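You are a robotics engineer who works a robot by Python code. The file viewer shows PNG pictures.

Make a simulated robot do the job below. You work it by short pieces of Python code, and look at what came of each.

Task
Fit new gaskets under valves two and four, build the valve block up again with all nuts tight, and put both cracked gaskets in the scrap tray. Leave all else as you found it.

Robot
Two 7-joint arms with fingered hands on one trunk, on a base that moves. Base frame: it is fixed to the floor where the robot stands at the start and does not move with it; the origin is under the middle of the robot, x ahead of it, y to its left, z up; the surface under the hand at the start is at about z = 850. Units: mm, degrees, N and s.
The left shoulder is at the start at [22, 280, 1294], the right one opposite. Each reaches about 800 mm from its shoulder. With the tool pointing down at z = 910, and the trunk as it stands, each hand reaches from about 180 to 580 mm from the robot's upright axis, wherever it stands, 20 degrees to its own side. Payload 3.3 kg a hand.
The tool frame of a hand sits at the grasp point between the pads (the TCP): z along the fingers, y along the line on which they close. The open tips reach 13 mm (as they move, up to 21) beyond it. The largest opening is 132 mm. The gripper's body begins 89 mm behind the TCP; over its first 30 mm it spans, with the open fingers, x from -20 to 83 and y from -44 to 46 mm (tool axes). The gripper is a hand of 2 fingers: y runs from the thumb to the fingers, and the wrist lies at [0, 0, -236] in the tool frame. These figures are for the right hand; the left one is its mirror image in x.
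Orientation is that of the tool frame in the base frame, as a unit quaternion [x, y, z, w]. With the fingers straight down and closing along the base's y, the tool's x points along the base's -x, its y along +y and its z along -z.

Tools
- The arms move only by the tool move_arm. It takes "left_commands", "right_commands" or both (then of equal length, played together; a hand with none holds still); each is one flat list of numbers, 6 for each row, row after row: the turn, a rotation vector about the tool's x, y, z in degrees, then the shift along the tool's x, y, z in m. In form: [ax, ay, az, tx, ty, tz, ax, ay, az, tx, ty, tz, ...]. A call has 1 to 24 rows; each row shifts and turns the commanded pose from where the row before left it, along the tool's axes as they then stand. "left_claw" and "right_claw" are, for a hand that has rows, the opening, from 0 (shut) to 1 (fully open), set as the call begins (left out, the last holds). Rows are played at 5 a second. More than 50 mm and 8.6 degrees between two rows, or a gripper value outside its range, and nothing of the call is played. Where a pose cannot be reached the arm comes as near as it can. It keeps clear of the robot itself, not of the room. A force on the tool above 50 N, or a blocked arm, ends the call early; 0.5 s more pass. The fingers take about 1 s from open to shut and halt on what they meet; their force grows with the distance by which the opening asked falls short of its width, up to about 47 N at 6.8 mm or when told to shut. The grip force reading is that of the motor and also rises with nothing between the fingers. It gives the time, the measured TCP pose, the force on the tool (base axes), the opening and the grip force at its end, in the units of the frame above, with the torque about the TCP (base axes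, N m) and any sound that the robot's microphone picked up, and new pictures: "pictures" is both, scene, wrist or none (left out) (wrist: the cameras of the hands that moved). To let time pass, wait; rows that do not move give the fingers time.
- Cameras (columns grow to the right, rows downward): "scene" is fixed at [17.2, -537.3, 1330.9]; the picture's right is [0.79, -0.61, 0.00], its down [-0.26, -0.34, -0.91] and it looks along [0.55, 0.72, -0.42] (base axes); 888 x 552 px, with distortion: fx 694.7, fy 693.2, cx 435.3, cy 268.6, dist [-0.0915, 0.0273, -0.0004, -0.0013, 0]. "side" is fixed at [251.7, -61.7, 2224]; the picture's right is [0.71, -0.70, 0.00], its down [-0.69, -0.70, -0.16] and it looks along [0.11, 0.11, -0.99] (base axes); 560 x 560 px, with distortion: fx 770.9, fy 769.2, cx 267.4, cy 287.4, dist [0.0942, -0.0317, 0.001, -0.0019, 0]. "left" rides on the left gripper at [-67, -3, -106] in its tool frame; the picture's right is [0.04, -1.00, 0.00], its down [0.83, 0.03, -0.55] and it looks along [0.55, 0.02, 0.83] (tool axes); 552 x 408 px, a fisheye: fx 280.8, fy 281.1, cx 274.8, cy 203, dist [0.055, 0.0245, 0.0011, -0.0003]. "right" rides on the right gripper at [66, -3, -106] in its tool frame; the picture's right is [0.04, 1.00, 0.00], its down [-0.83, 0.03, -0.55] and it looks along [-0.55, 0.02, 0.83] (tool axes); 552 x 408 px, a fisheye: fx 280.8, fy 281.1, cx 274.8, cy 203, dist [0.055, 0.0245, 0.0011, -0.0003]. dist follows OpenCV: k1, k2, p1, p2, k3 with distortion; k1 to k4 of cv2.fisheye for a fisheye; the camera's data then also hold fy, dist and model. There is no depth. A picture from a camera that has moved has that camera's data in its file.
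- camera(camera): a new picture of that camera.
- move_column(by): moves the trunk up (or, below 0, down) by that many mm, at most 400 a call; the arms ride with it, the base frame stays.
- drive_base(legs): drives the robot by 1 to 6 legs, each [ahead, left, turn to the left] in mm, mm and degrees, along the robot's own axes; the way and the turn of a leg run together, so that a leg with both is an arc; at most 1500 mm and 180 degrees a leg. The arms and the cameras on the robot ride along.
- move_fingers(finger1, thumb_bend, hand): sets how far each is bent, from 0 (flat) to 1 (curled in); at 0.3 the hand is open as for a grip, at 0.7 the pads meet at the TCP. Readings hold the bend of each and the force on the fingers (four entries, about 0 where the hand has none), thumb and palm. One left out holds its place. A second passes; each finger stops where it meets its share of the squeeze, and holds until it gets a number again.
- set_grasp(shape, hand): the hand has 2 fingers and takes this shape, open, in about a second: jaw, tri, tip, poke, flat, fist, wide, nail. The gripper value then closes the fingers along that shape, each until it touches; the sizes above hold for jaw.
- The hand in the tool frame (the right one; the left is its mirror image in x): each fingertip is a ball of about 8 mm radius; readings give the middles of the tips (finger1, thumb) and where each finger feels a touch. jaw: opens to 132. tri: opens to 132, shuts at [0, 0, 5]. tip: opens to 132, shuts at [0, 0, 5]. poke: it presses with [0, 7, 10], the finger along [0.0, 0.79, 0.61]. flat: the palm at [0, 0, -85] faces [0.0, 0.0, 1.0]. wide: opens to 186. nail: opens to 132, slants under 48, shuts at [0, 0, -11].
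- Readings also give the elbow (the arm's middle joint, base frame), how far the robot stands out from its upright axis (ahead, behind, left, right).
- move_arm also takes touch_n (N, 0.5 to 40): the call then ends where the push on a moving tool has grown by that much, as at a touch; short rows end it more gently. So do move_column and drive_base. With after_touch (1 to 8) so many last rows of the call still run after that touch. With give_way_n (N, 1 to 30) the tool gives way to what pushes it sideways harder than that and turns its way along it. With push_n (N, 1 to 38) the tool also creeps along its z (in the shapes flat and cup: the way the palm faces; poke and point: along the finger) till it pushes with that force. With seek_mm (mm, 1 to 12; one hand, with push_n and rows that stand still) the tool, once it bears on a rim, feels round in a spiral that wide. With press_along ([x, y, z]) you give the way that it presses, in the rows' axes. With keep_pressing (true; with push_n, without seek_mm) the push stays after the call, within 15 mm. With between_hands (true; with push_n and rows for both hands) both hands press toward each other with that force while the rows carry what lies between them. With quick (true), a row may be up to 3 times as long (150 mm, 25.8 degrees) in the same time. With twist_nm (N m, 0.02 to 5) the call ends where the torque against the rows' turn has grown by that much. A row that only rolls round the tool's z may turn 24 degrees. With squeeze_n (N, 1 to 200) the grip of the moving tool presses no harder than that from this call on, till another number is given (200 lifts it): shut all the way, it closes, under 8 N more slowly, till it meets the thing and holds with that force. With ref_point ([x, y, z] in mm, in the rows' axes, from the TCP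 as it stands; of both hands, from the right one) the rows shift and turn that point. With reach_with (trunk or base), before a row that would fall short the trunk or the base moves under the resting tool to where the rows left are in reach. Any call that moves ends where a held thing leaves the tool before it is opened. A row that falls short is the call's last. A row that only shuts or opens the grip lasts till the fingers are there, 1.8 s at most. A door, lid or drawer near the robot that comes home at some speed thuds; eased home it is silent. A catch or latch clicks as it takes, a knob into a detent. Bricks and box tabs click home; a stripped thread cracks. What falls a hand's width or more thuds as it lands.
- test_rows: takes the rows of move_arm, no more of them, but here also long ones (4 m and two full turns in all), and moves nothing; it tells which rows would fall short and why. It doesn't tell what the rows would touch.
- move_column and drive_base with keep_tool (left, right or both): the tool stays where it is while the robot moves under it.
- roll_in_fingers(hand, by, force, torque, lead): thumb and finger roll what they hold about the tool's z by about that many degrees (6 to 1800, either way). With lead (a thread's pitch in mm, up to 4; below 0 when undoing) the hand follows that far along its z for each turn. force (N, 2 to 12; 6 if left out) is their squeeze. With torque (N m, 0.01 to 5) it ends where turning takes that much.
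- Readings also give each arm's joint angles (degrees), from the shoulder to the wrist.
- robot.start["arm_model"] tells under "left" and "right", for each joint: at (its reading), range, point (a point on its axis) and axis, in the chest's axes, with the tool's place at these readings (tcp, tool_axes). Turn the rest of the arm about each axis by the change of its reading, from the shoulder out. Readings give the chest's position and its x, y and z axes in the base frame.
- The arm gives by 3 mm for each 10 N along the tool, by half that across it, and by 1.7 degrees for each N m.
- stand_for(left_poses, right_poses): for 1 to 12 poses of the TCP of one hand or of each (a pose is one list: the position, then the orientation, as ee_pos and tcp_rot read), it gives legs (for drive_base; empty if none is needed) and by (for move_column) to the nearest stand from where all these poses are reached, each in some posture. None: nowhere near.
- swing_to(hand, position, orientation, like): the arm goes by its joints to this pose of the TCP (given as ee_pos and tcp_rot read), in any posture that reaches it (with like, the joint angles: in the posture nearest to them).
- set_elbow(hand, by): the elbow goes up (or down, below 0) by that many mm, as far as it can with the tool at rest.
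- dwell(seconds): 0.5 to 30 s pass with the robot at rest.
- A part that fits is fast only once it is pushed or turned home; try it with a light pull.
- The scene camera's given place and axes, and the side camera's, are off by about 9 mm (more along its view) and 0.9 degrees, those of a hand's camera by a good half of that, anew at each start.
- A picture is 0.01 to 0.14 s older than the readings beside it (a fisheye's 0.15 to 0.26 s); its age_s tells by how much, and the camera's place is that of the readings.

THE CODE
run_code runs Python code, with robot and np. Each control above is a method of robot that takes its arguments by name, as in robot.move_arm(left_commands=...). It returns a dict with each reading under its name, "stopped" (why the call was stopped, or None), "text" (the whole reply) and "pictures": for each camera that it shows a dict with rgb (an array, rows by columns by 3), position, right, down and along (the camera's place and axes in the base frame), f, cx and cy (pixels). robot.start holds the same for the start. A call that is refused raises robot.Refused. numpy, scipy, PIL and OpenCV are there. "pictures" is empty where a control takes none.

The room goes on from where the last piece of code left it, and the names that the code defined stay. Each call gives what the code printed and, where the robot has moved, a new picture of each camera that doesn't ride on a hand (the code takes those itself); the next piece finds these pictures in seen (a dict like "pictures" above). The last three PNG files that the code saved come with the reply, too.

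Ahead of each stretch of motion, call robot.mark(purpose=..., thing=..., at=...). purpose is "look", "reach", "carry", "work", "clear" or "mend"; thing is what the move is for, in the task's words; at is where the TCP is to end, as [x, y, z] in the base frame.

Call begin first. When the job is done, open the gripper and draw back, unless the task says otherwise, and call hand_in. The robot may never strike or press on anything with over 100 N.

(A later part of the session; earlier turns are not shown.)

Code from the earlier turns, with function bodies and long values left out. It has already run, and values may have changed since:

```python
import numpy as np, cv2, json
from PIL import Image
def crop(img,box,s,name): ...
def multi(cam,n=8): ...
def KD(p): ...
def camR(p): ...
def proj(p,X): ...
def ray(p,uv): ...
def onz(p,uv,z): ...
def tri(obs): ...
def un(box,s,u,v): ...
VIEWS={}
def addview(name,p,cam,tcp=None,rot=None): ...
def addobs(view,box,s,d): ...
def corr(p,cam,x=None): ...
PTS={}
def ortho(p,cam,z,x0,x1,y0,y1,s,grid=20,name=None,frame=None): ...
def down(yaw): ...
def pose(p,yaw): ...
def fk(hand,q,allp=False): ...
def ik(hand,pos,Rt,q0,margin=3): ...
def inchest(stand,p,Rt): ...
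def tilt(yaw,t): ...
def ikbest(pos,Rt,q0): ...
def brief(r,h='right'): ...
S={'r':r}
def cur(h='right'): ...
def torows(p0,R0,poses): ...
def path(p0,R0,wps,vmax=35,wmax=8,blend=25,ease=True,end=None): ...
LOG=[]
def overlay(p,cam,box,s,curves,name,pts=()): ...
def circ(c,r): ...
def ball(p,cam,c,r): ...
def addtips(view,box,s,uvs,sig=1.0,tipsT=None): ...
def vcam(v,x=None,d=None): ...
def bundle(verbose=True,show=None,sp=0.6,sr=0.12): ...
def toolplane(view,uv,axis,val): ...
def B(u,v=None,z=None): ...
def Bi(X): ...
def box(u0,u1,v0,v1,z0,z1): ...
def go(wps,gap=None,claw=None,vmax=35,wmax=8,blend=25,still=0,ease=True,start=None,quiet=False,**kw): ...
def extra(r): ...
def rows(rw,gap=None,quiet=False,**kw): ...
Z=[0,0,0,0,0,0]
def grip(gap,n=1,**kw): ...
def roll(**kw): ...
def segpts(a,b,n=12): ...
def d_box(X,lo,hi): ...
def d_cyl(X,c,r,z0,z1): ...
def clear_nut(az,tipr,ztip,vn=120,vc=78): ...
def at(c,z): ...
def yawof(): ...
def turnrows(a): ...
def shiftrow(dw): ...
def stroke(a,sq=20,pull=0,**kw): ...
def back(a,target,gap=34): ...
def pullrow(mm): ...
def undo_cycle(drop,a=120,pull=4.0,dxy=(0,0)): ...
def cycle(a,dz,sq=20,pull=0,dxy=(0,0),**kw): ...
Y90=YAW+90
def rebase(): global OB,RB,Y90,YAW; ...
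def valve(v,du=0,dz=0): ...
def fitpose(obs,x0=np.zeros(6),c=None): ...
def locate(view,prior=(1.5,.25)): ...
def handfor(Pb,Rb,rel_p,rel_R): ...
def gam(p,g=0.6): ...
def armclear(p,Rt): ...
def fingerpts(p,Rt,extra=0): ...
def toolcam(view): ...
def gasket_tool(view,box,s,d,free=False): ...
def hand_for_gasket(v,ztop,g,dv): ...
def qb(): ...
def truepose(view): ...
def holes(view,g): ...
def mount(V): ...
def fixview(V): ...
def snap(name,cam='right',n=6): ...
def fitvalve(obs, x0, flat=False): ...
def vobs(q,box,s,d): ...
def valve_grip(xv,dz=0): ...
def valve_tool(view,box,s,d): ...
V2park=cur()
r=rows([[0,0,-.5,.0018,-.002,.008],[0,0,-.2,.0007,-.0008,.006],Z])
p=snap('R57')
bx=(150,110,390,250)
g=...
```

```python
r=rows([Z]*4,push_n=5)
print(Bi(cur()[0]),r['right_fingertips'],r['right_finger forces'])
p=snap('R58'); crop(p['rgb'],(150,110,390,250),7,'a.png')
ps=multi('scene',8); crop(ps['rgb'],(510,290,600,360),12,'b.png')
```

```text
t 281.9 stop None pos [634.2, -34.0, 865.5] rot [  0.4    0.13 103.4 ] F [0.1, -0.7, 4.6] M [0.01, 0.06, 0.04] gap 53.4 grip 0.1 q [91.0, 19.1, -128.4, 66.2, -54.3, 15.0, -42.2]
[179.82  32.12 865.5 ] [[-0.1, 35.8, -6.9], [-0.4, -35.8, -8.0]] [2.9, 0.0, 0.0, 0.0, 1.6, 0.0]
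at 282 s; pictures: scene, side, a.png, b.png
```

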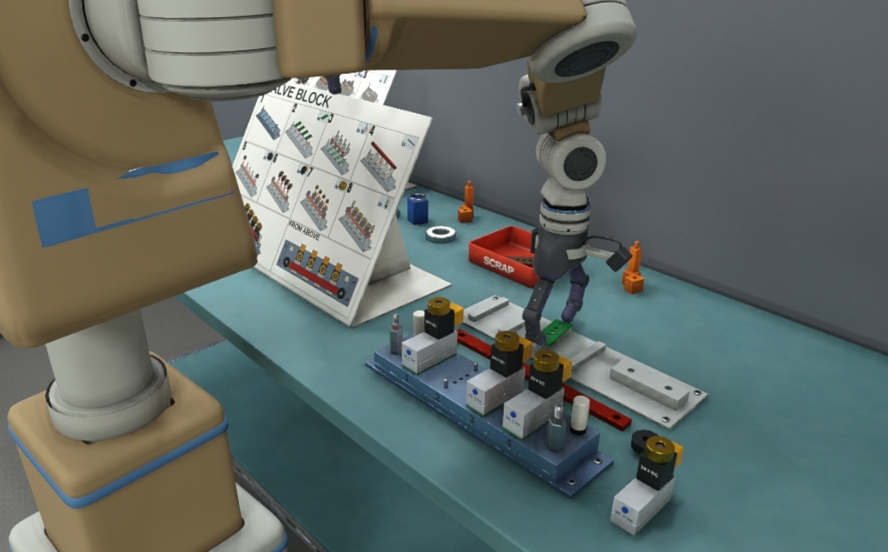

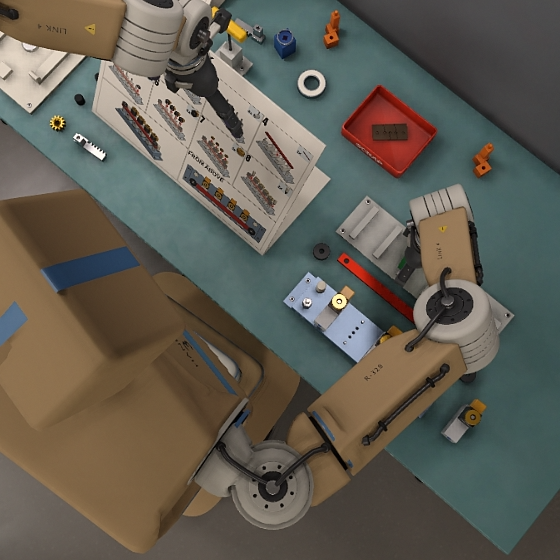

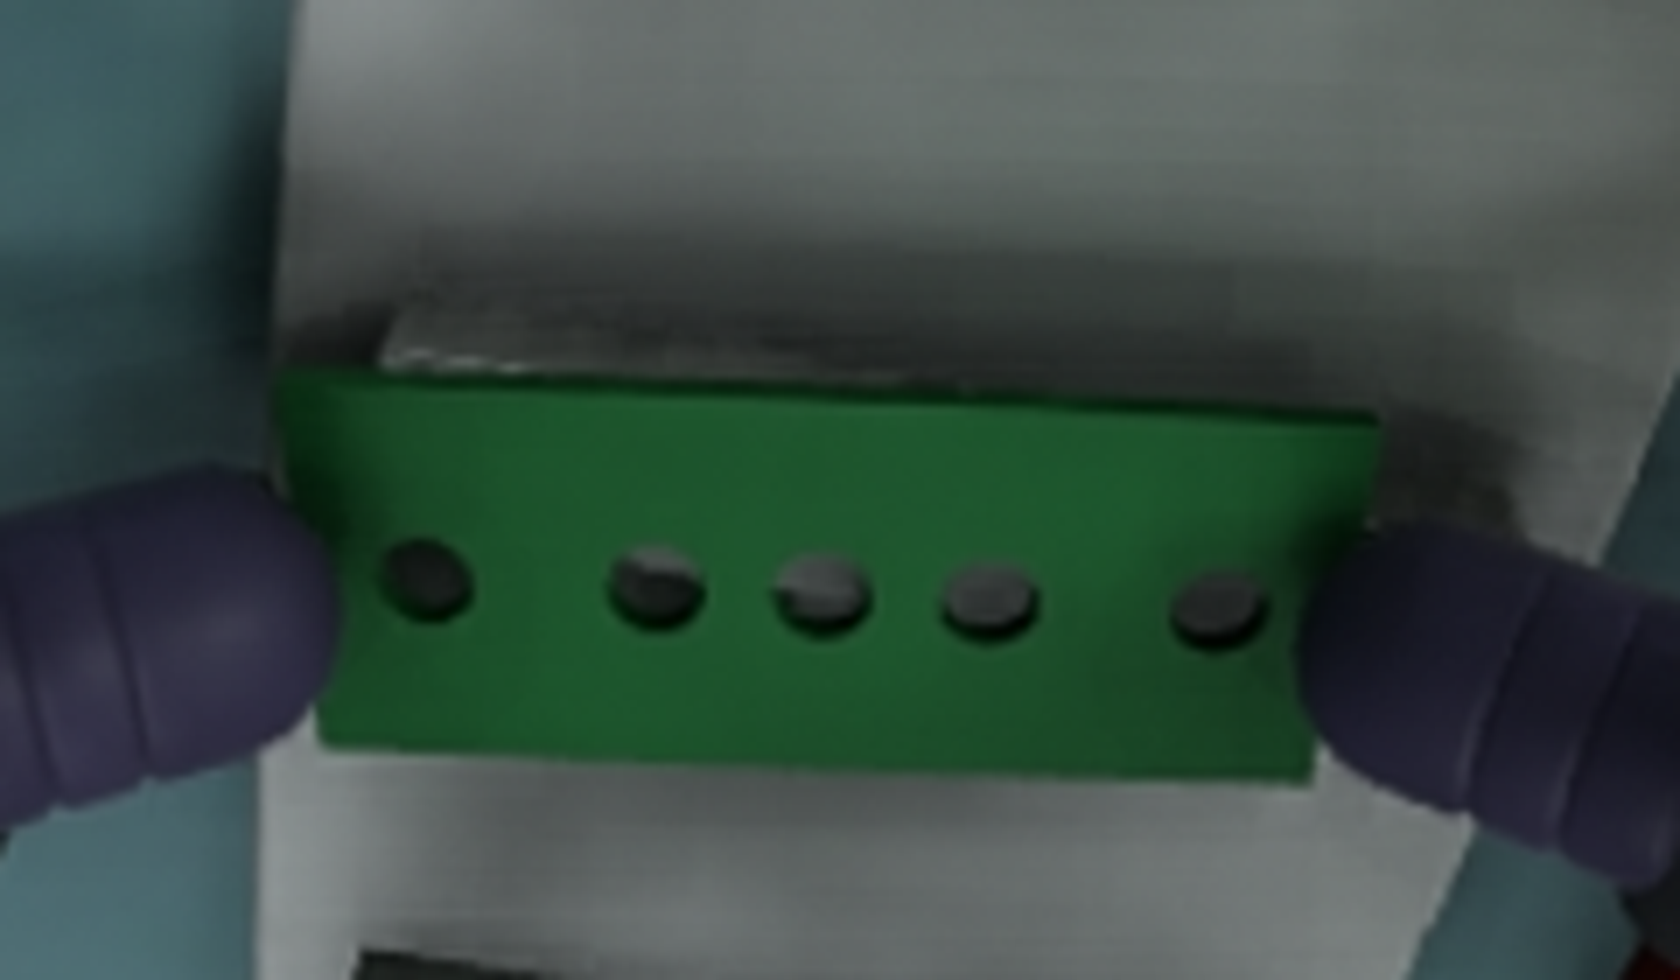

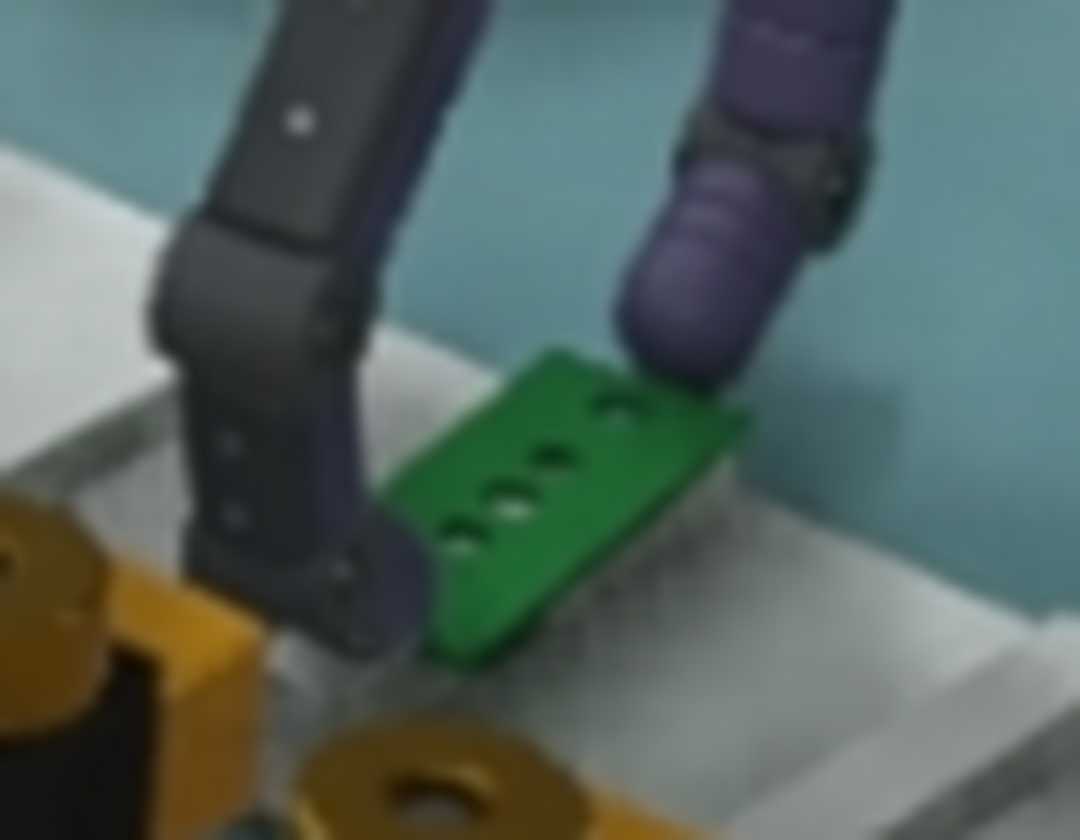

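```python
bx=(150,110,390,250)
g=gasket_tool('R58',bx,7,{'a':(277,384),'b':(1383,428),'c':(1312,784),'d':(322,745),'h0':(427,580),'h1':(657,588),'h2':(823,595),'h3':(990,602),'h4':(1220,611)},free=True)
g37=gasket_tool('R37',bx,5,{'a':(190,262),'b':(994,290),'c':(944,549),'d':(221,521),'h0':(299,400),'h1':(466,407),'h2':(588,411),'h3':(709,416),'h4':(877,423)},free=True)
```

```text
R58 gasket top centre in tool [-1.28  0.26 -0.95] rot [-0.02 -0.94  0.04] rms 0.19
R37 gasket top centre in tool [ 0.81  0.2  -2.31] rot [ 0.14 -0.25 -0.01] rms 0.23
at 282 s; pictures: none, as the robot has not moved
```

```python
r=rows([Z]*3,push_n=8)
print(Bi(cur()[0]),r['right_fingertips'],r['right_finger forces'])
r=rows([Z]*3,gap=0,squeeze_n=7,push_n=8); print(Bi(cur()[0]),r['right_fingertips'],r['right_finger forces'])
p=snap('R59'); crop(p['rgb'],(150,110,390,250),7,'a.png')
if 49<r['right_finger_gap']<54:
    robot.mark(purpose='carry',thing='new gasket',at=[float(x) for x in B(0,26,881.7)])
    r=rows([pullrow(5),pullrow(8),pullrow(8)]); print(Bi(cur()[0]),r['right_fingertips'])
    p=snap('R60'); crop(p['rgb'],(150,110,390,250),7,'b.png')
```

```text
t 283.0 stop None pos [634.3, -34.0, 865.1] rot [  0.4    0.13 103.4 ] F [-1.7, -0.8, 6.9] M [0.01, 0.04, 0.01] gap 53.6 grip 0.2 q [90.8, 19.0, -128.5, 65.9, -54.2, 15.2, -42.3]
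[179.92  32.11 865.1 ] [[-0.1, 35.8, -6.9], [0.2, -35.8, -7.9]] [4.3, 0.1, 0.0, 0.0, 3.0, 0.0]
t 284.0 stop None pos [633.3, -35.0, 865.1] rot [ -0.    -0.13 103.32] F [-0.5, -2.0, 7.2] M [0.01, -0.07, -0.01] gap 51.8 grip 7.3 q [90.7, 19.1, -128.4, 66.1, -54.0, 14.6, -42.1]
[178.85  31.19 865.1 ] [[0.2, 35.8, -8.3], [0.2, -35.8, -7.9]] [8.6, 0.0, 0.0, 0.1, 9.3, 0.0]
t 284.9 stop None pos [632.6, -34.1, 882.9] rot [  0.26  -0.   103.49] F [-0.3, 0.7, -0.2] M [-0.04, 0.0, 0.01] gap 51.8 grip 7.5 q [93.3, 20.9, -125.8, 69.4, -57.6, 14.1, -42.2]
[178.22  32.14 882.9 ] [[-0.1, 34.6, -9.3], [-0.1, -35.6, -8.6]]
at 285 s; pictures: scene, side, a.png, b.png
```

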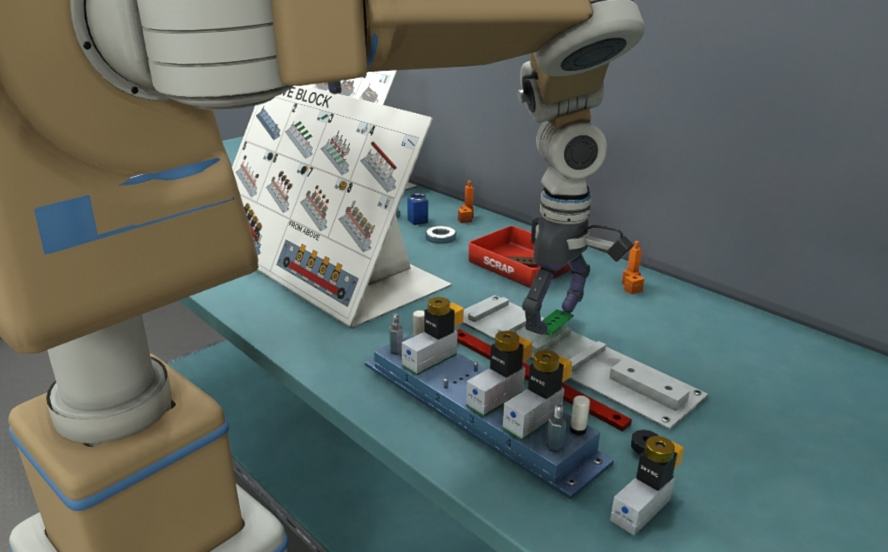

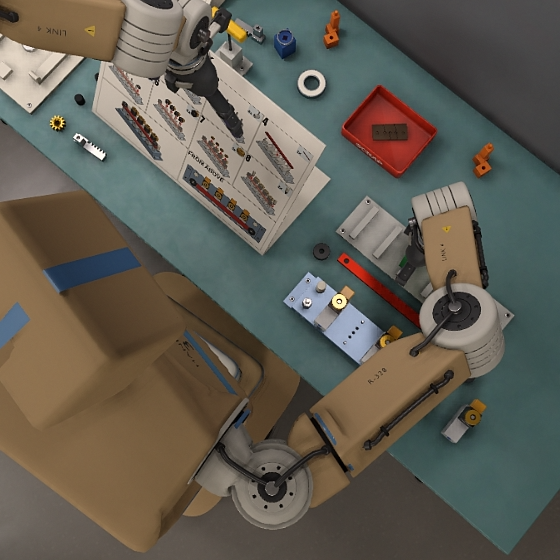

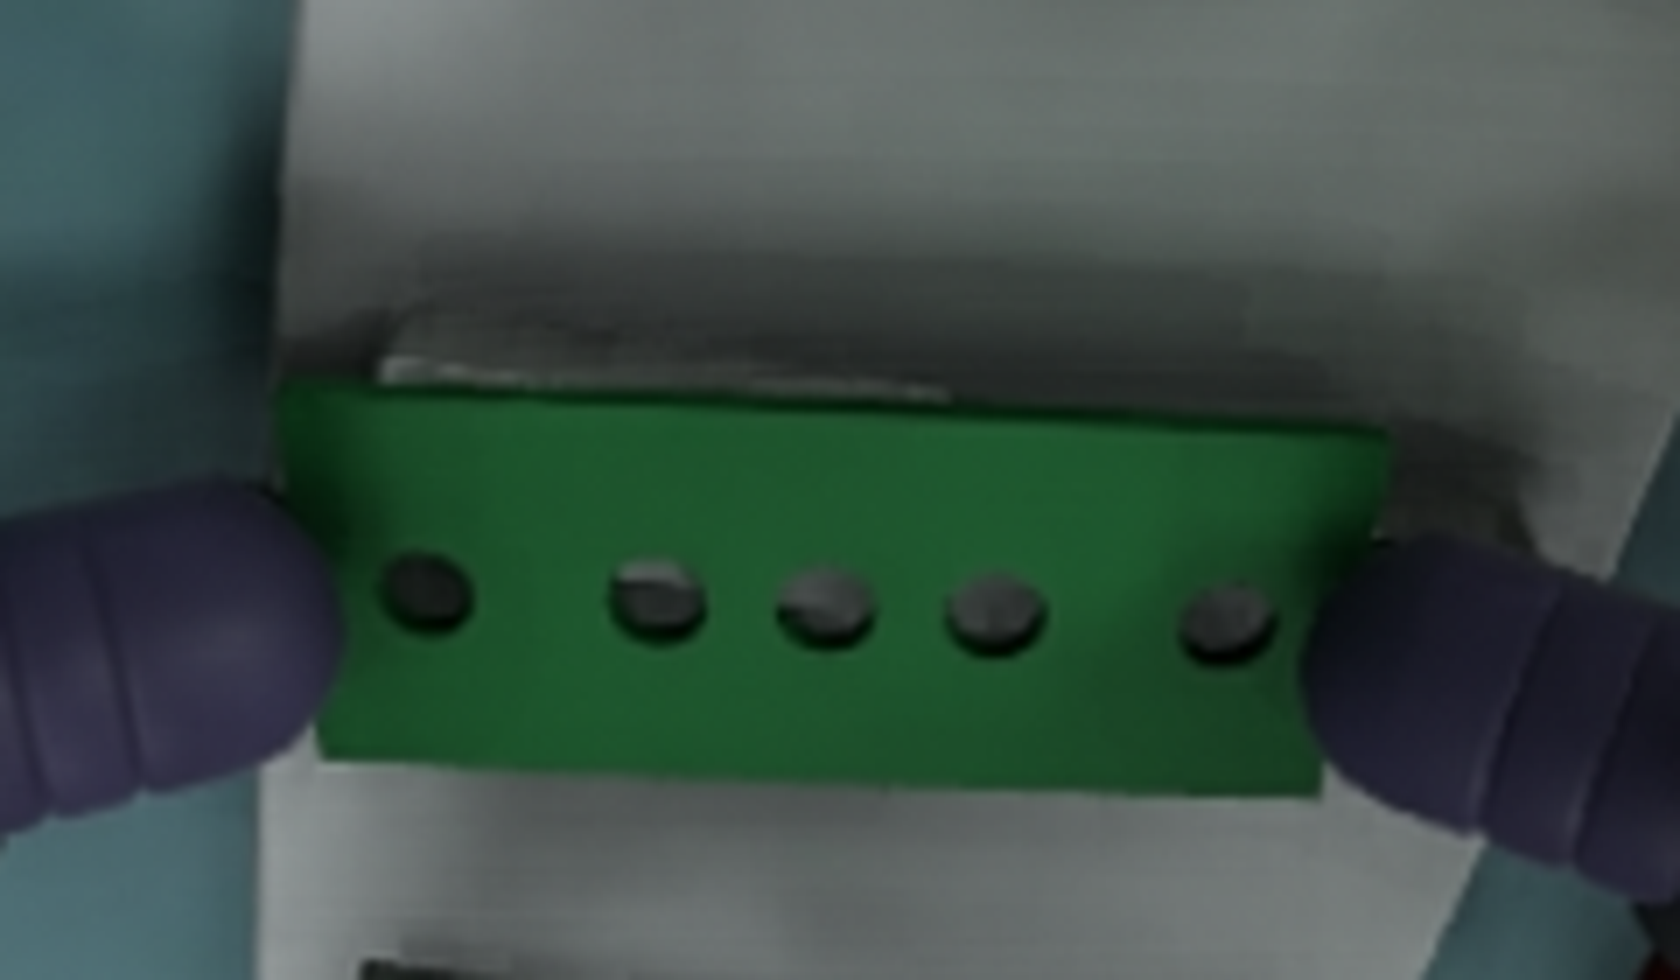

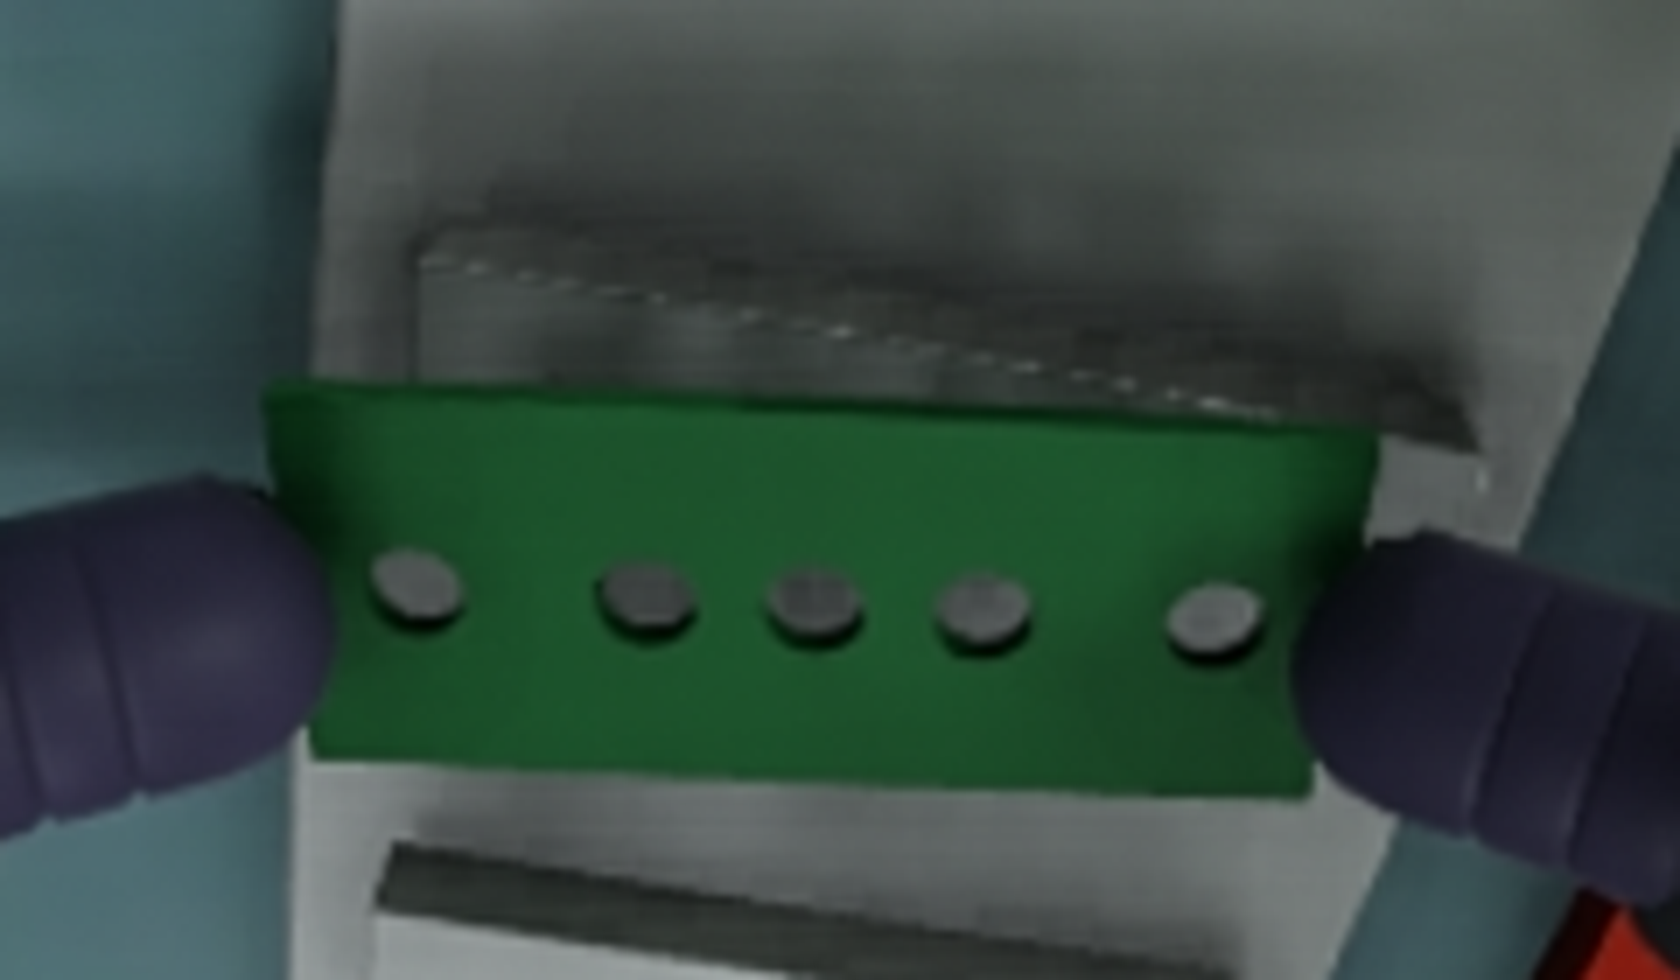

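```python
bx=(150,110,390,250)
gA=gasket_tool('R60',bx,7,{'a':(263,396),'b':(1381,441),'c':(1310,799),'d':(313,756),'h0':(417,591),'h1':(647,602),'h2':(815,609),'h3':(984,615),'h4':(1216,624)},free=True)
Pt,Rt=hand_for_gasket(26,899,gA,np.zeros(3)); print(Bi(Pt))
robot.mark(purpose='carry',thing='new gasket',at=[float(x) for x in at(Pt,881)])
p0,R0=cur()
r=go([(B(150,30,912),down(Y90+5)),(at(Pt,914),Rt),(Pt,Rt)],vmax=30,blend=20,still=2)
print(Bi(cur()[0]))
p=snap('R61'); Image.fromarray(p['rgb']).resize((1656,1224),Image.LANCZOS).save('a.png')
ps=multi('scene',8); crop(ps['rgb'],(395,320,535,420),9,'b.png')
```

```text
R60 gasket top centre in tool [-1.37 -0.2  -2.3 ] rot [-0.6  -0.52 -0.19] rms 0.22
[ -0.2   24.63 896.7 ]
t 287.0 stop None pos [455.8, -57.6, 895.3] rot [ 0.26  0.13 94.62] F [-0.3, 0.3, -0.2] M [-0.01, -0.01, -0.02] gap 51.8 grip 7.0 q [96.5, 38.9, -121.7, 124.9, -63.9, -11.5, -3.2]
[  0.11  22.89 895.3 ]
at 287 s; pictures: scene, side, a.png, b.png
```

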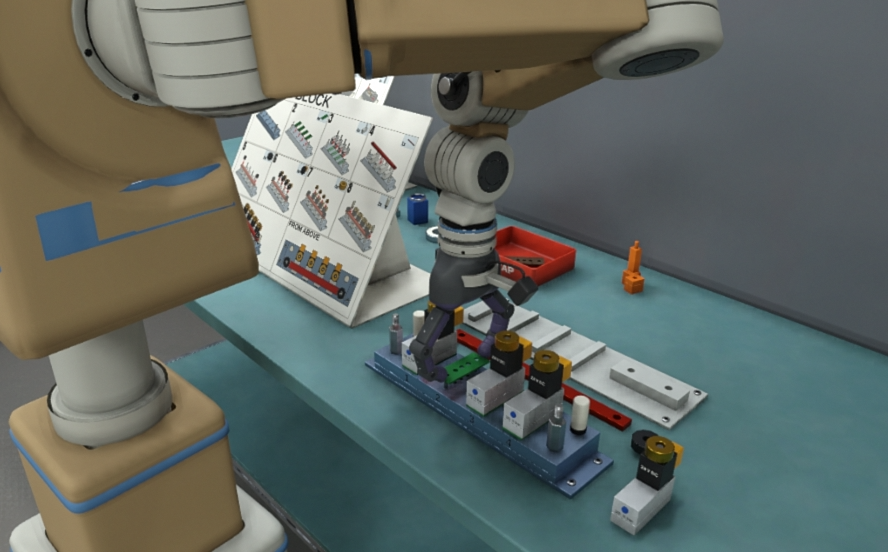

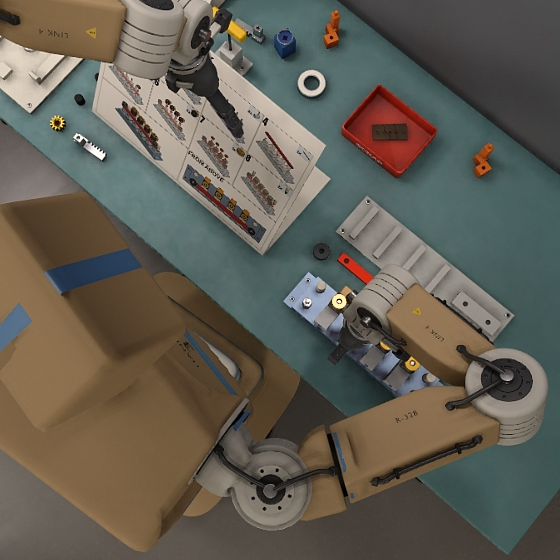

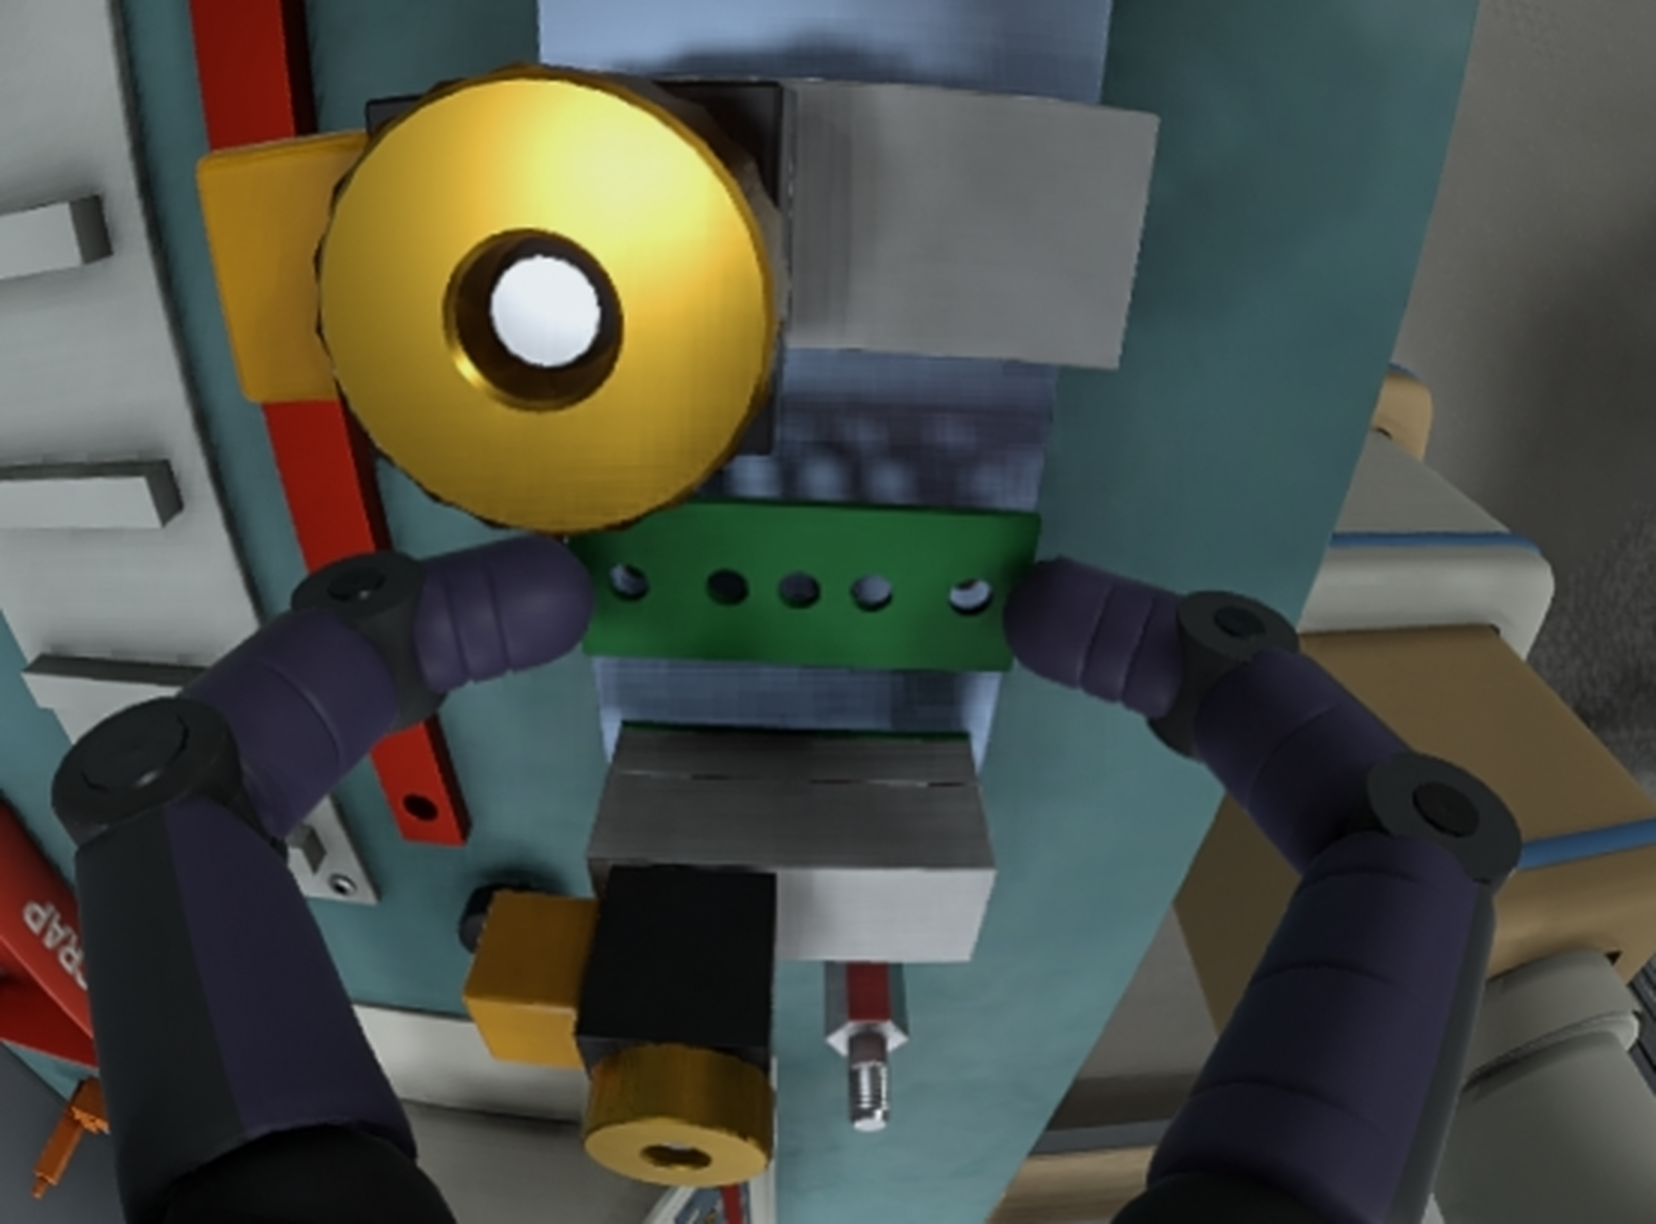

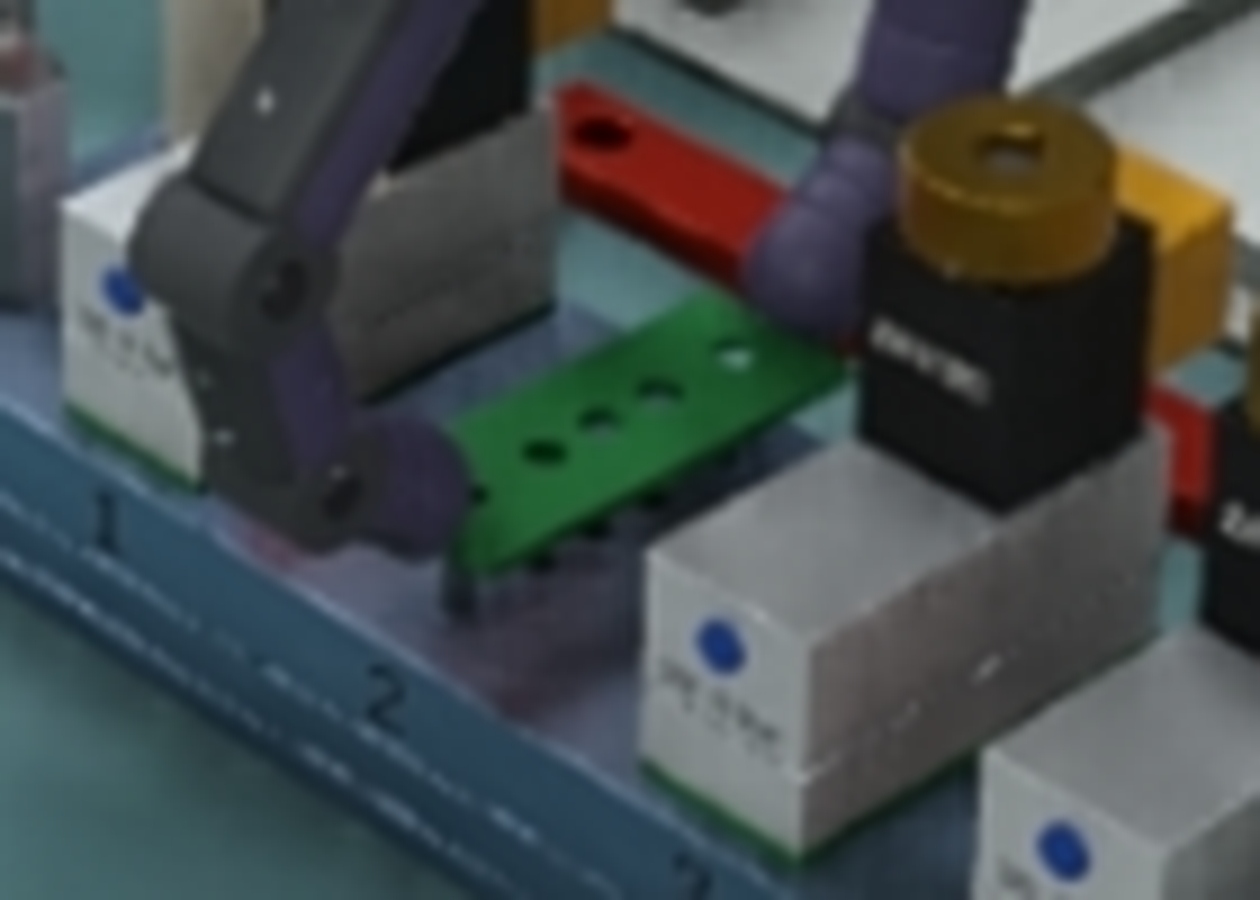

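```python
bx=(0,0,552,408)
q52=vcam('R52')
for k,(uv,z) in {'w3a':((1139,58),913.5),'w3b':((1101,311),913.5),'w1a':((984,835),913.5),'w1b':((964,932),913.5),'w1c':((574,823),913.5),'w1d':((961,712),882.3),'w1e':((608,698),882.3),'w3c':((502,209),953.5),'w1n':((657,1122),953.5),'wst':((858,1101),931.1)}.items():
    PTS[k]=onz(q52,un(bx,3,*uv),z)[0]; print(k,Bi(PTS[k]).round(1))
for k,uv in {'p2f':(953,536),'p2r':(624,521)}.items(): print(k,Bi(onz(q52,un(bx,3,*uv),890.7)[0]).round(2))
for k,uv in {'h1':(724,499),'h2':(791,503),'h3':(857,506)}.items(): print(k,Bi(onz(q52,un(bx,3,*uv),882.6)[0]).round(2))
addobs('R61',bx,3,{'w3a':(1159,116),'w3b':(1118,367),'w1a':(995,869),'w1b':(973,961),'w1c':(587,859),'w1d':(969,741),'w1e':(620,730),'w3c':(533,319),'w1n':(676,1155),'wst':(869,1123)})
locate('R61',prior=(2.5,.3))
g=gasket_tool('R61',bx,3,{'b':(1041,518),'c':(1010,671),'d':(584,653),'h0':(628,582),'h1':(727,586),'h2':(799,590),'h3':(871,592),'h4':(970,596)},free=True)
print(holes('R61',g))
```

```text
w3a [-31.1 -38.5 913.5]
w3b [-31.3 -13.5 913.5]
w1a [-31.   64.  913.5]
w1b [-32.1  89.6 913.5]
w1c [ 30.9  64.8 913.5]
w1d [-31.8  66.3 882.3]
w1e [ 32.   66.3 882.3]
w3c [ 13.8 -26.3 953.5]
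w1n [ 14.   77.8 953.5]
wst [-15.7 120.1 931.1]
p2f [-23.74  25.95 890.7 ]
p2r [ 23.78  25.62 890.7 ]
h1 [ 10.06  25.67 882.6 ]
h2 [ -0.1   25.92 882.6 ]
h3 [-10.09  25.96 882.6 ]
R61 corr [-0.73  0.07 -1.96  0.38  0.2   0.01] rms px 0.25 true tcp in block [ -0.05  24.2  894.56]
R61 gasket top centre in tool [-1.52 -0.18 -1.79] rot [-0.29 -0.94  0.03] rms 0.18
[[ 24.14  25.74 896.08]
 [-23.86  25.68 896.65]]
at 287 s; pictures: none, as the robot has not moved
```

```python
r=rows([shiftrow([0,0.1,-3])]*4+[shiftrow([0,0,-2]),shiftrow([0,0,-1.5])],touch_n=5)
print(Bi(cur()[0]),r['right_fingertips'])
p=snap('R62'); crop(p['rgb'],(150,110,390,250),7,'a.png')
ps=multi('scene',8); crop(ps['rgb'],(395,320,535,420),9,'b.png')
```

```text
t 288.5 stop None pos [456.9, -58.7, 882.0] rot [ 0.26  0.13 94.62] F [1.0, 0.0, 0.8] M [0.01, 0.02, 0.01] gap 51.9 grip 7.2 q [94.1, 38.5, -122.3, 122.9, -62.6, -13.2, -4.8]
[  1.12  21.7  882.  ] [[0.0, 34.9, -8.6], [-0.1, -35.6, -8.6]]
at 289 s; pictures: scene, side, a.png, b.png
```

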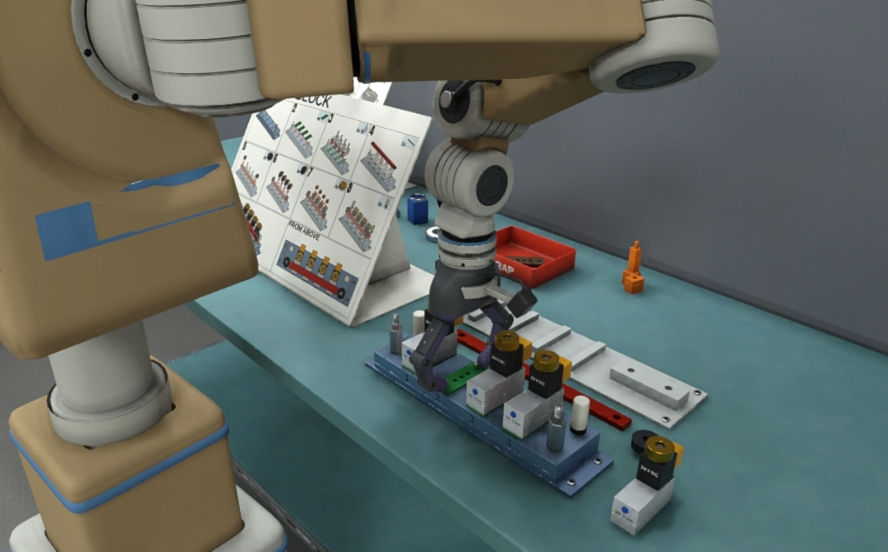

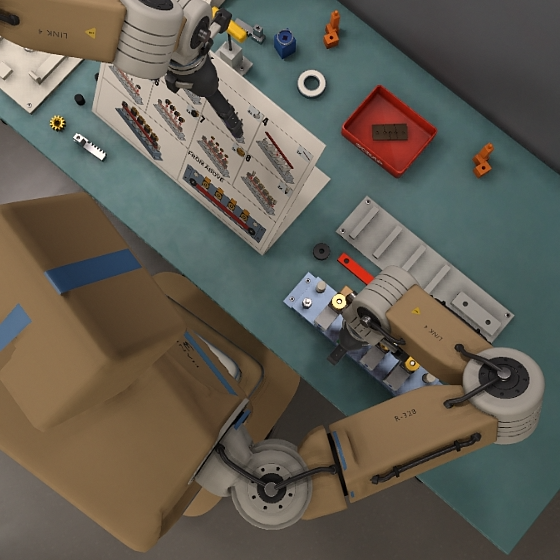

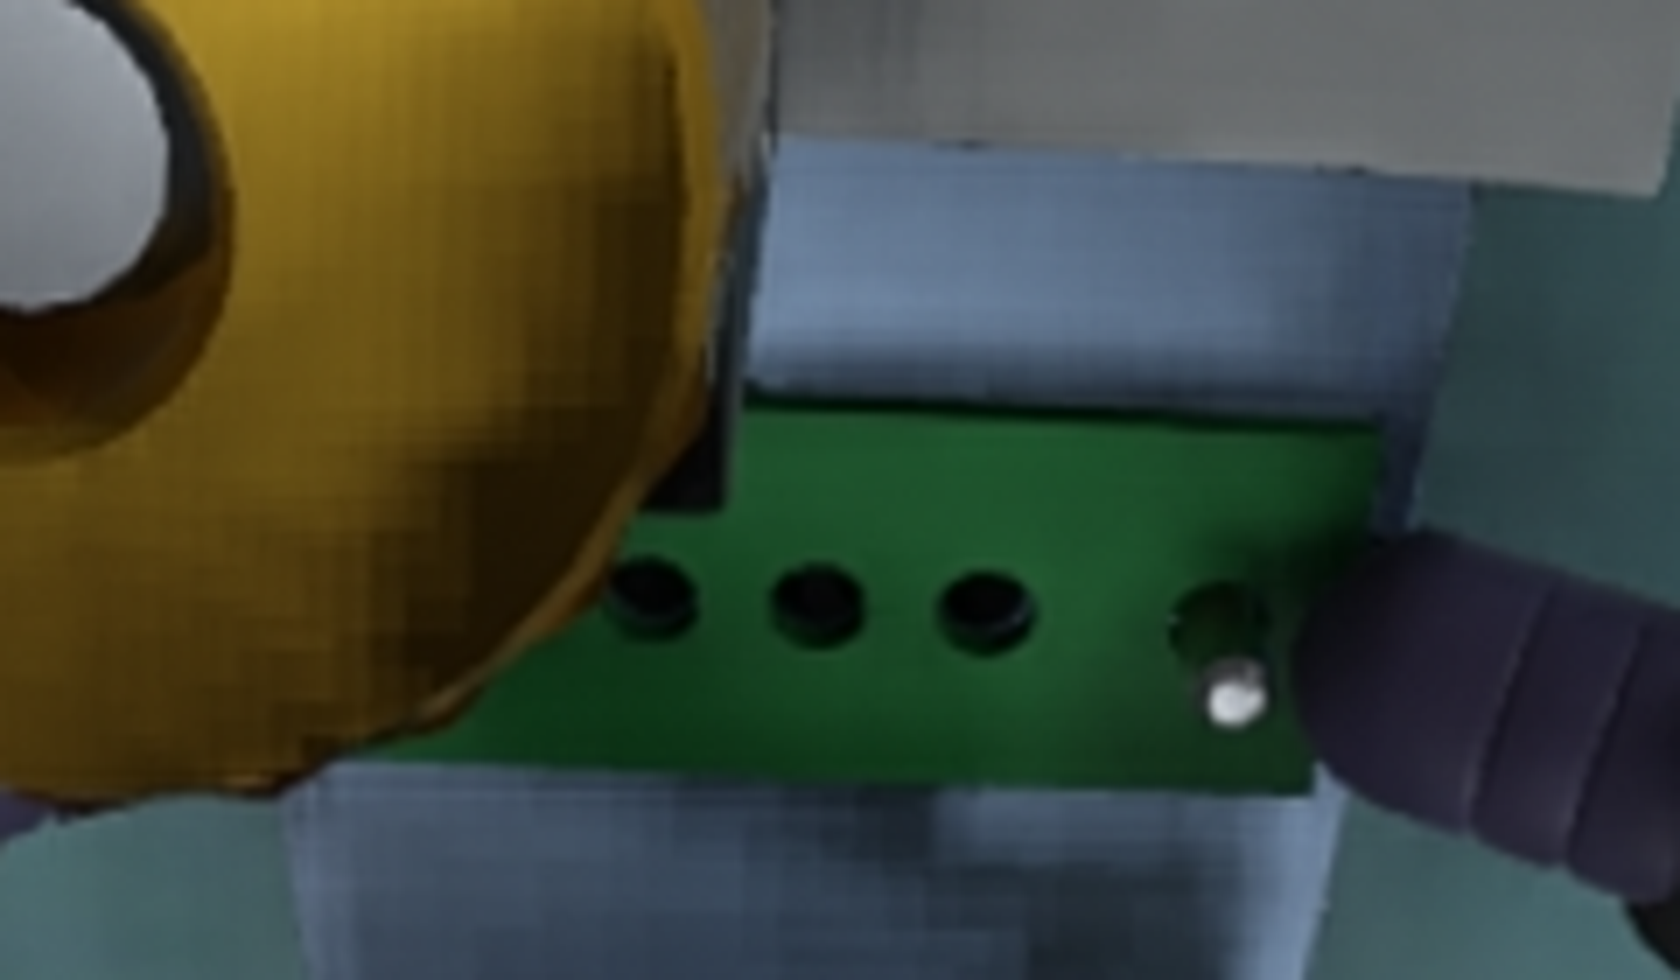

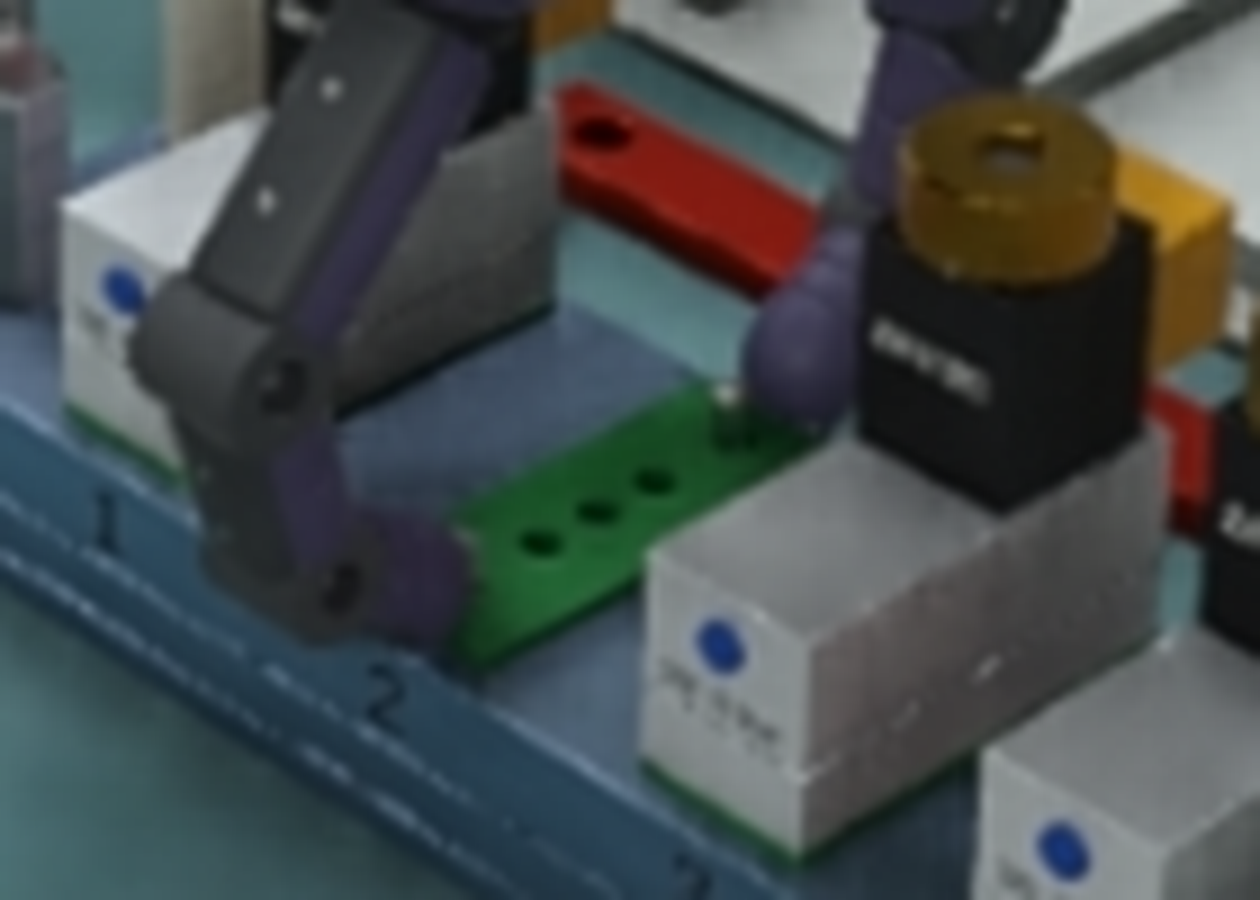

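```python
p0,R0=cur()
robot.mark(purpose='clear',thing='new gasket',at=[float(x) for x in at(p0,905)])
r=rows([pullrow(-.5),pullrow(1),pullrow(6),pullrow(14)],gap=57)
Pv=at(V2park[0],901)
robot.mark(purpose='reach',thing='valve two',at=[float(x) for x in Pv])
p0,R0=cur()
r=go([(at(p0,990),down(Y90)),(B(20,-150,990),down(Y90)),(at(Pv,950),down(Y90))],vmax=35,blend=30)
r=robot.set_grasp(shape='tip',hand='right'); S['r']=r; LOG.append(r); brief(r)
p=snap('R63'); Image.fromarray(p['rgb']).resize((1656,1224),Image.LANCZOS).save('a.png')
ps=multi('scene',10); crop(ps['rgb'],(395,320,535,420),9,'b.png')
crop(ps['rgb'],(580,400,720,550),7,'c.png')
```

```text
t 290.2 stop None pos [454.4, -57.9, 901.1] rot [ 0.26 -0.   94.62] F [0.8, -0.6, -0.4] M [-0.01, 0.01, -0.01] gap 58.2 grip 0.1 q [97.0, 39.3, -120.9, 125.8, -64.9, -11.0, -2.5]
t 293.5 stop None pos [498.7, -288.5, 949.1] rot [-0.26 -0.26 94.46] F [0.0, 0.0, 0.3] M [0.0, 0.06, -0.02] gap 58.0 grip 0.0 q [110.6, 78.8, -123.8, 106.2, -75.2, -0.5, -58.9]
t 294.4 stop None pos [498.6, -288.4, 949.1] rot [-0.26 -0.26 94.46] F [0.2, -0.1, -0.1] M [-0.03, 0.0, 0.0] gap 126.5 grip 0.0 q [110.6, 78.8, -123.8, 106.2, -75.2, -0.5, -59.0]
at 294 s; pictures: scene, side, a.png, b.png, c.png
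```

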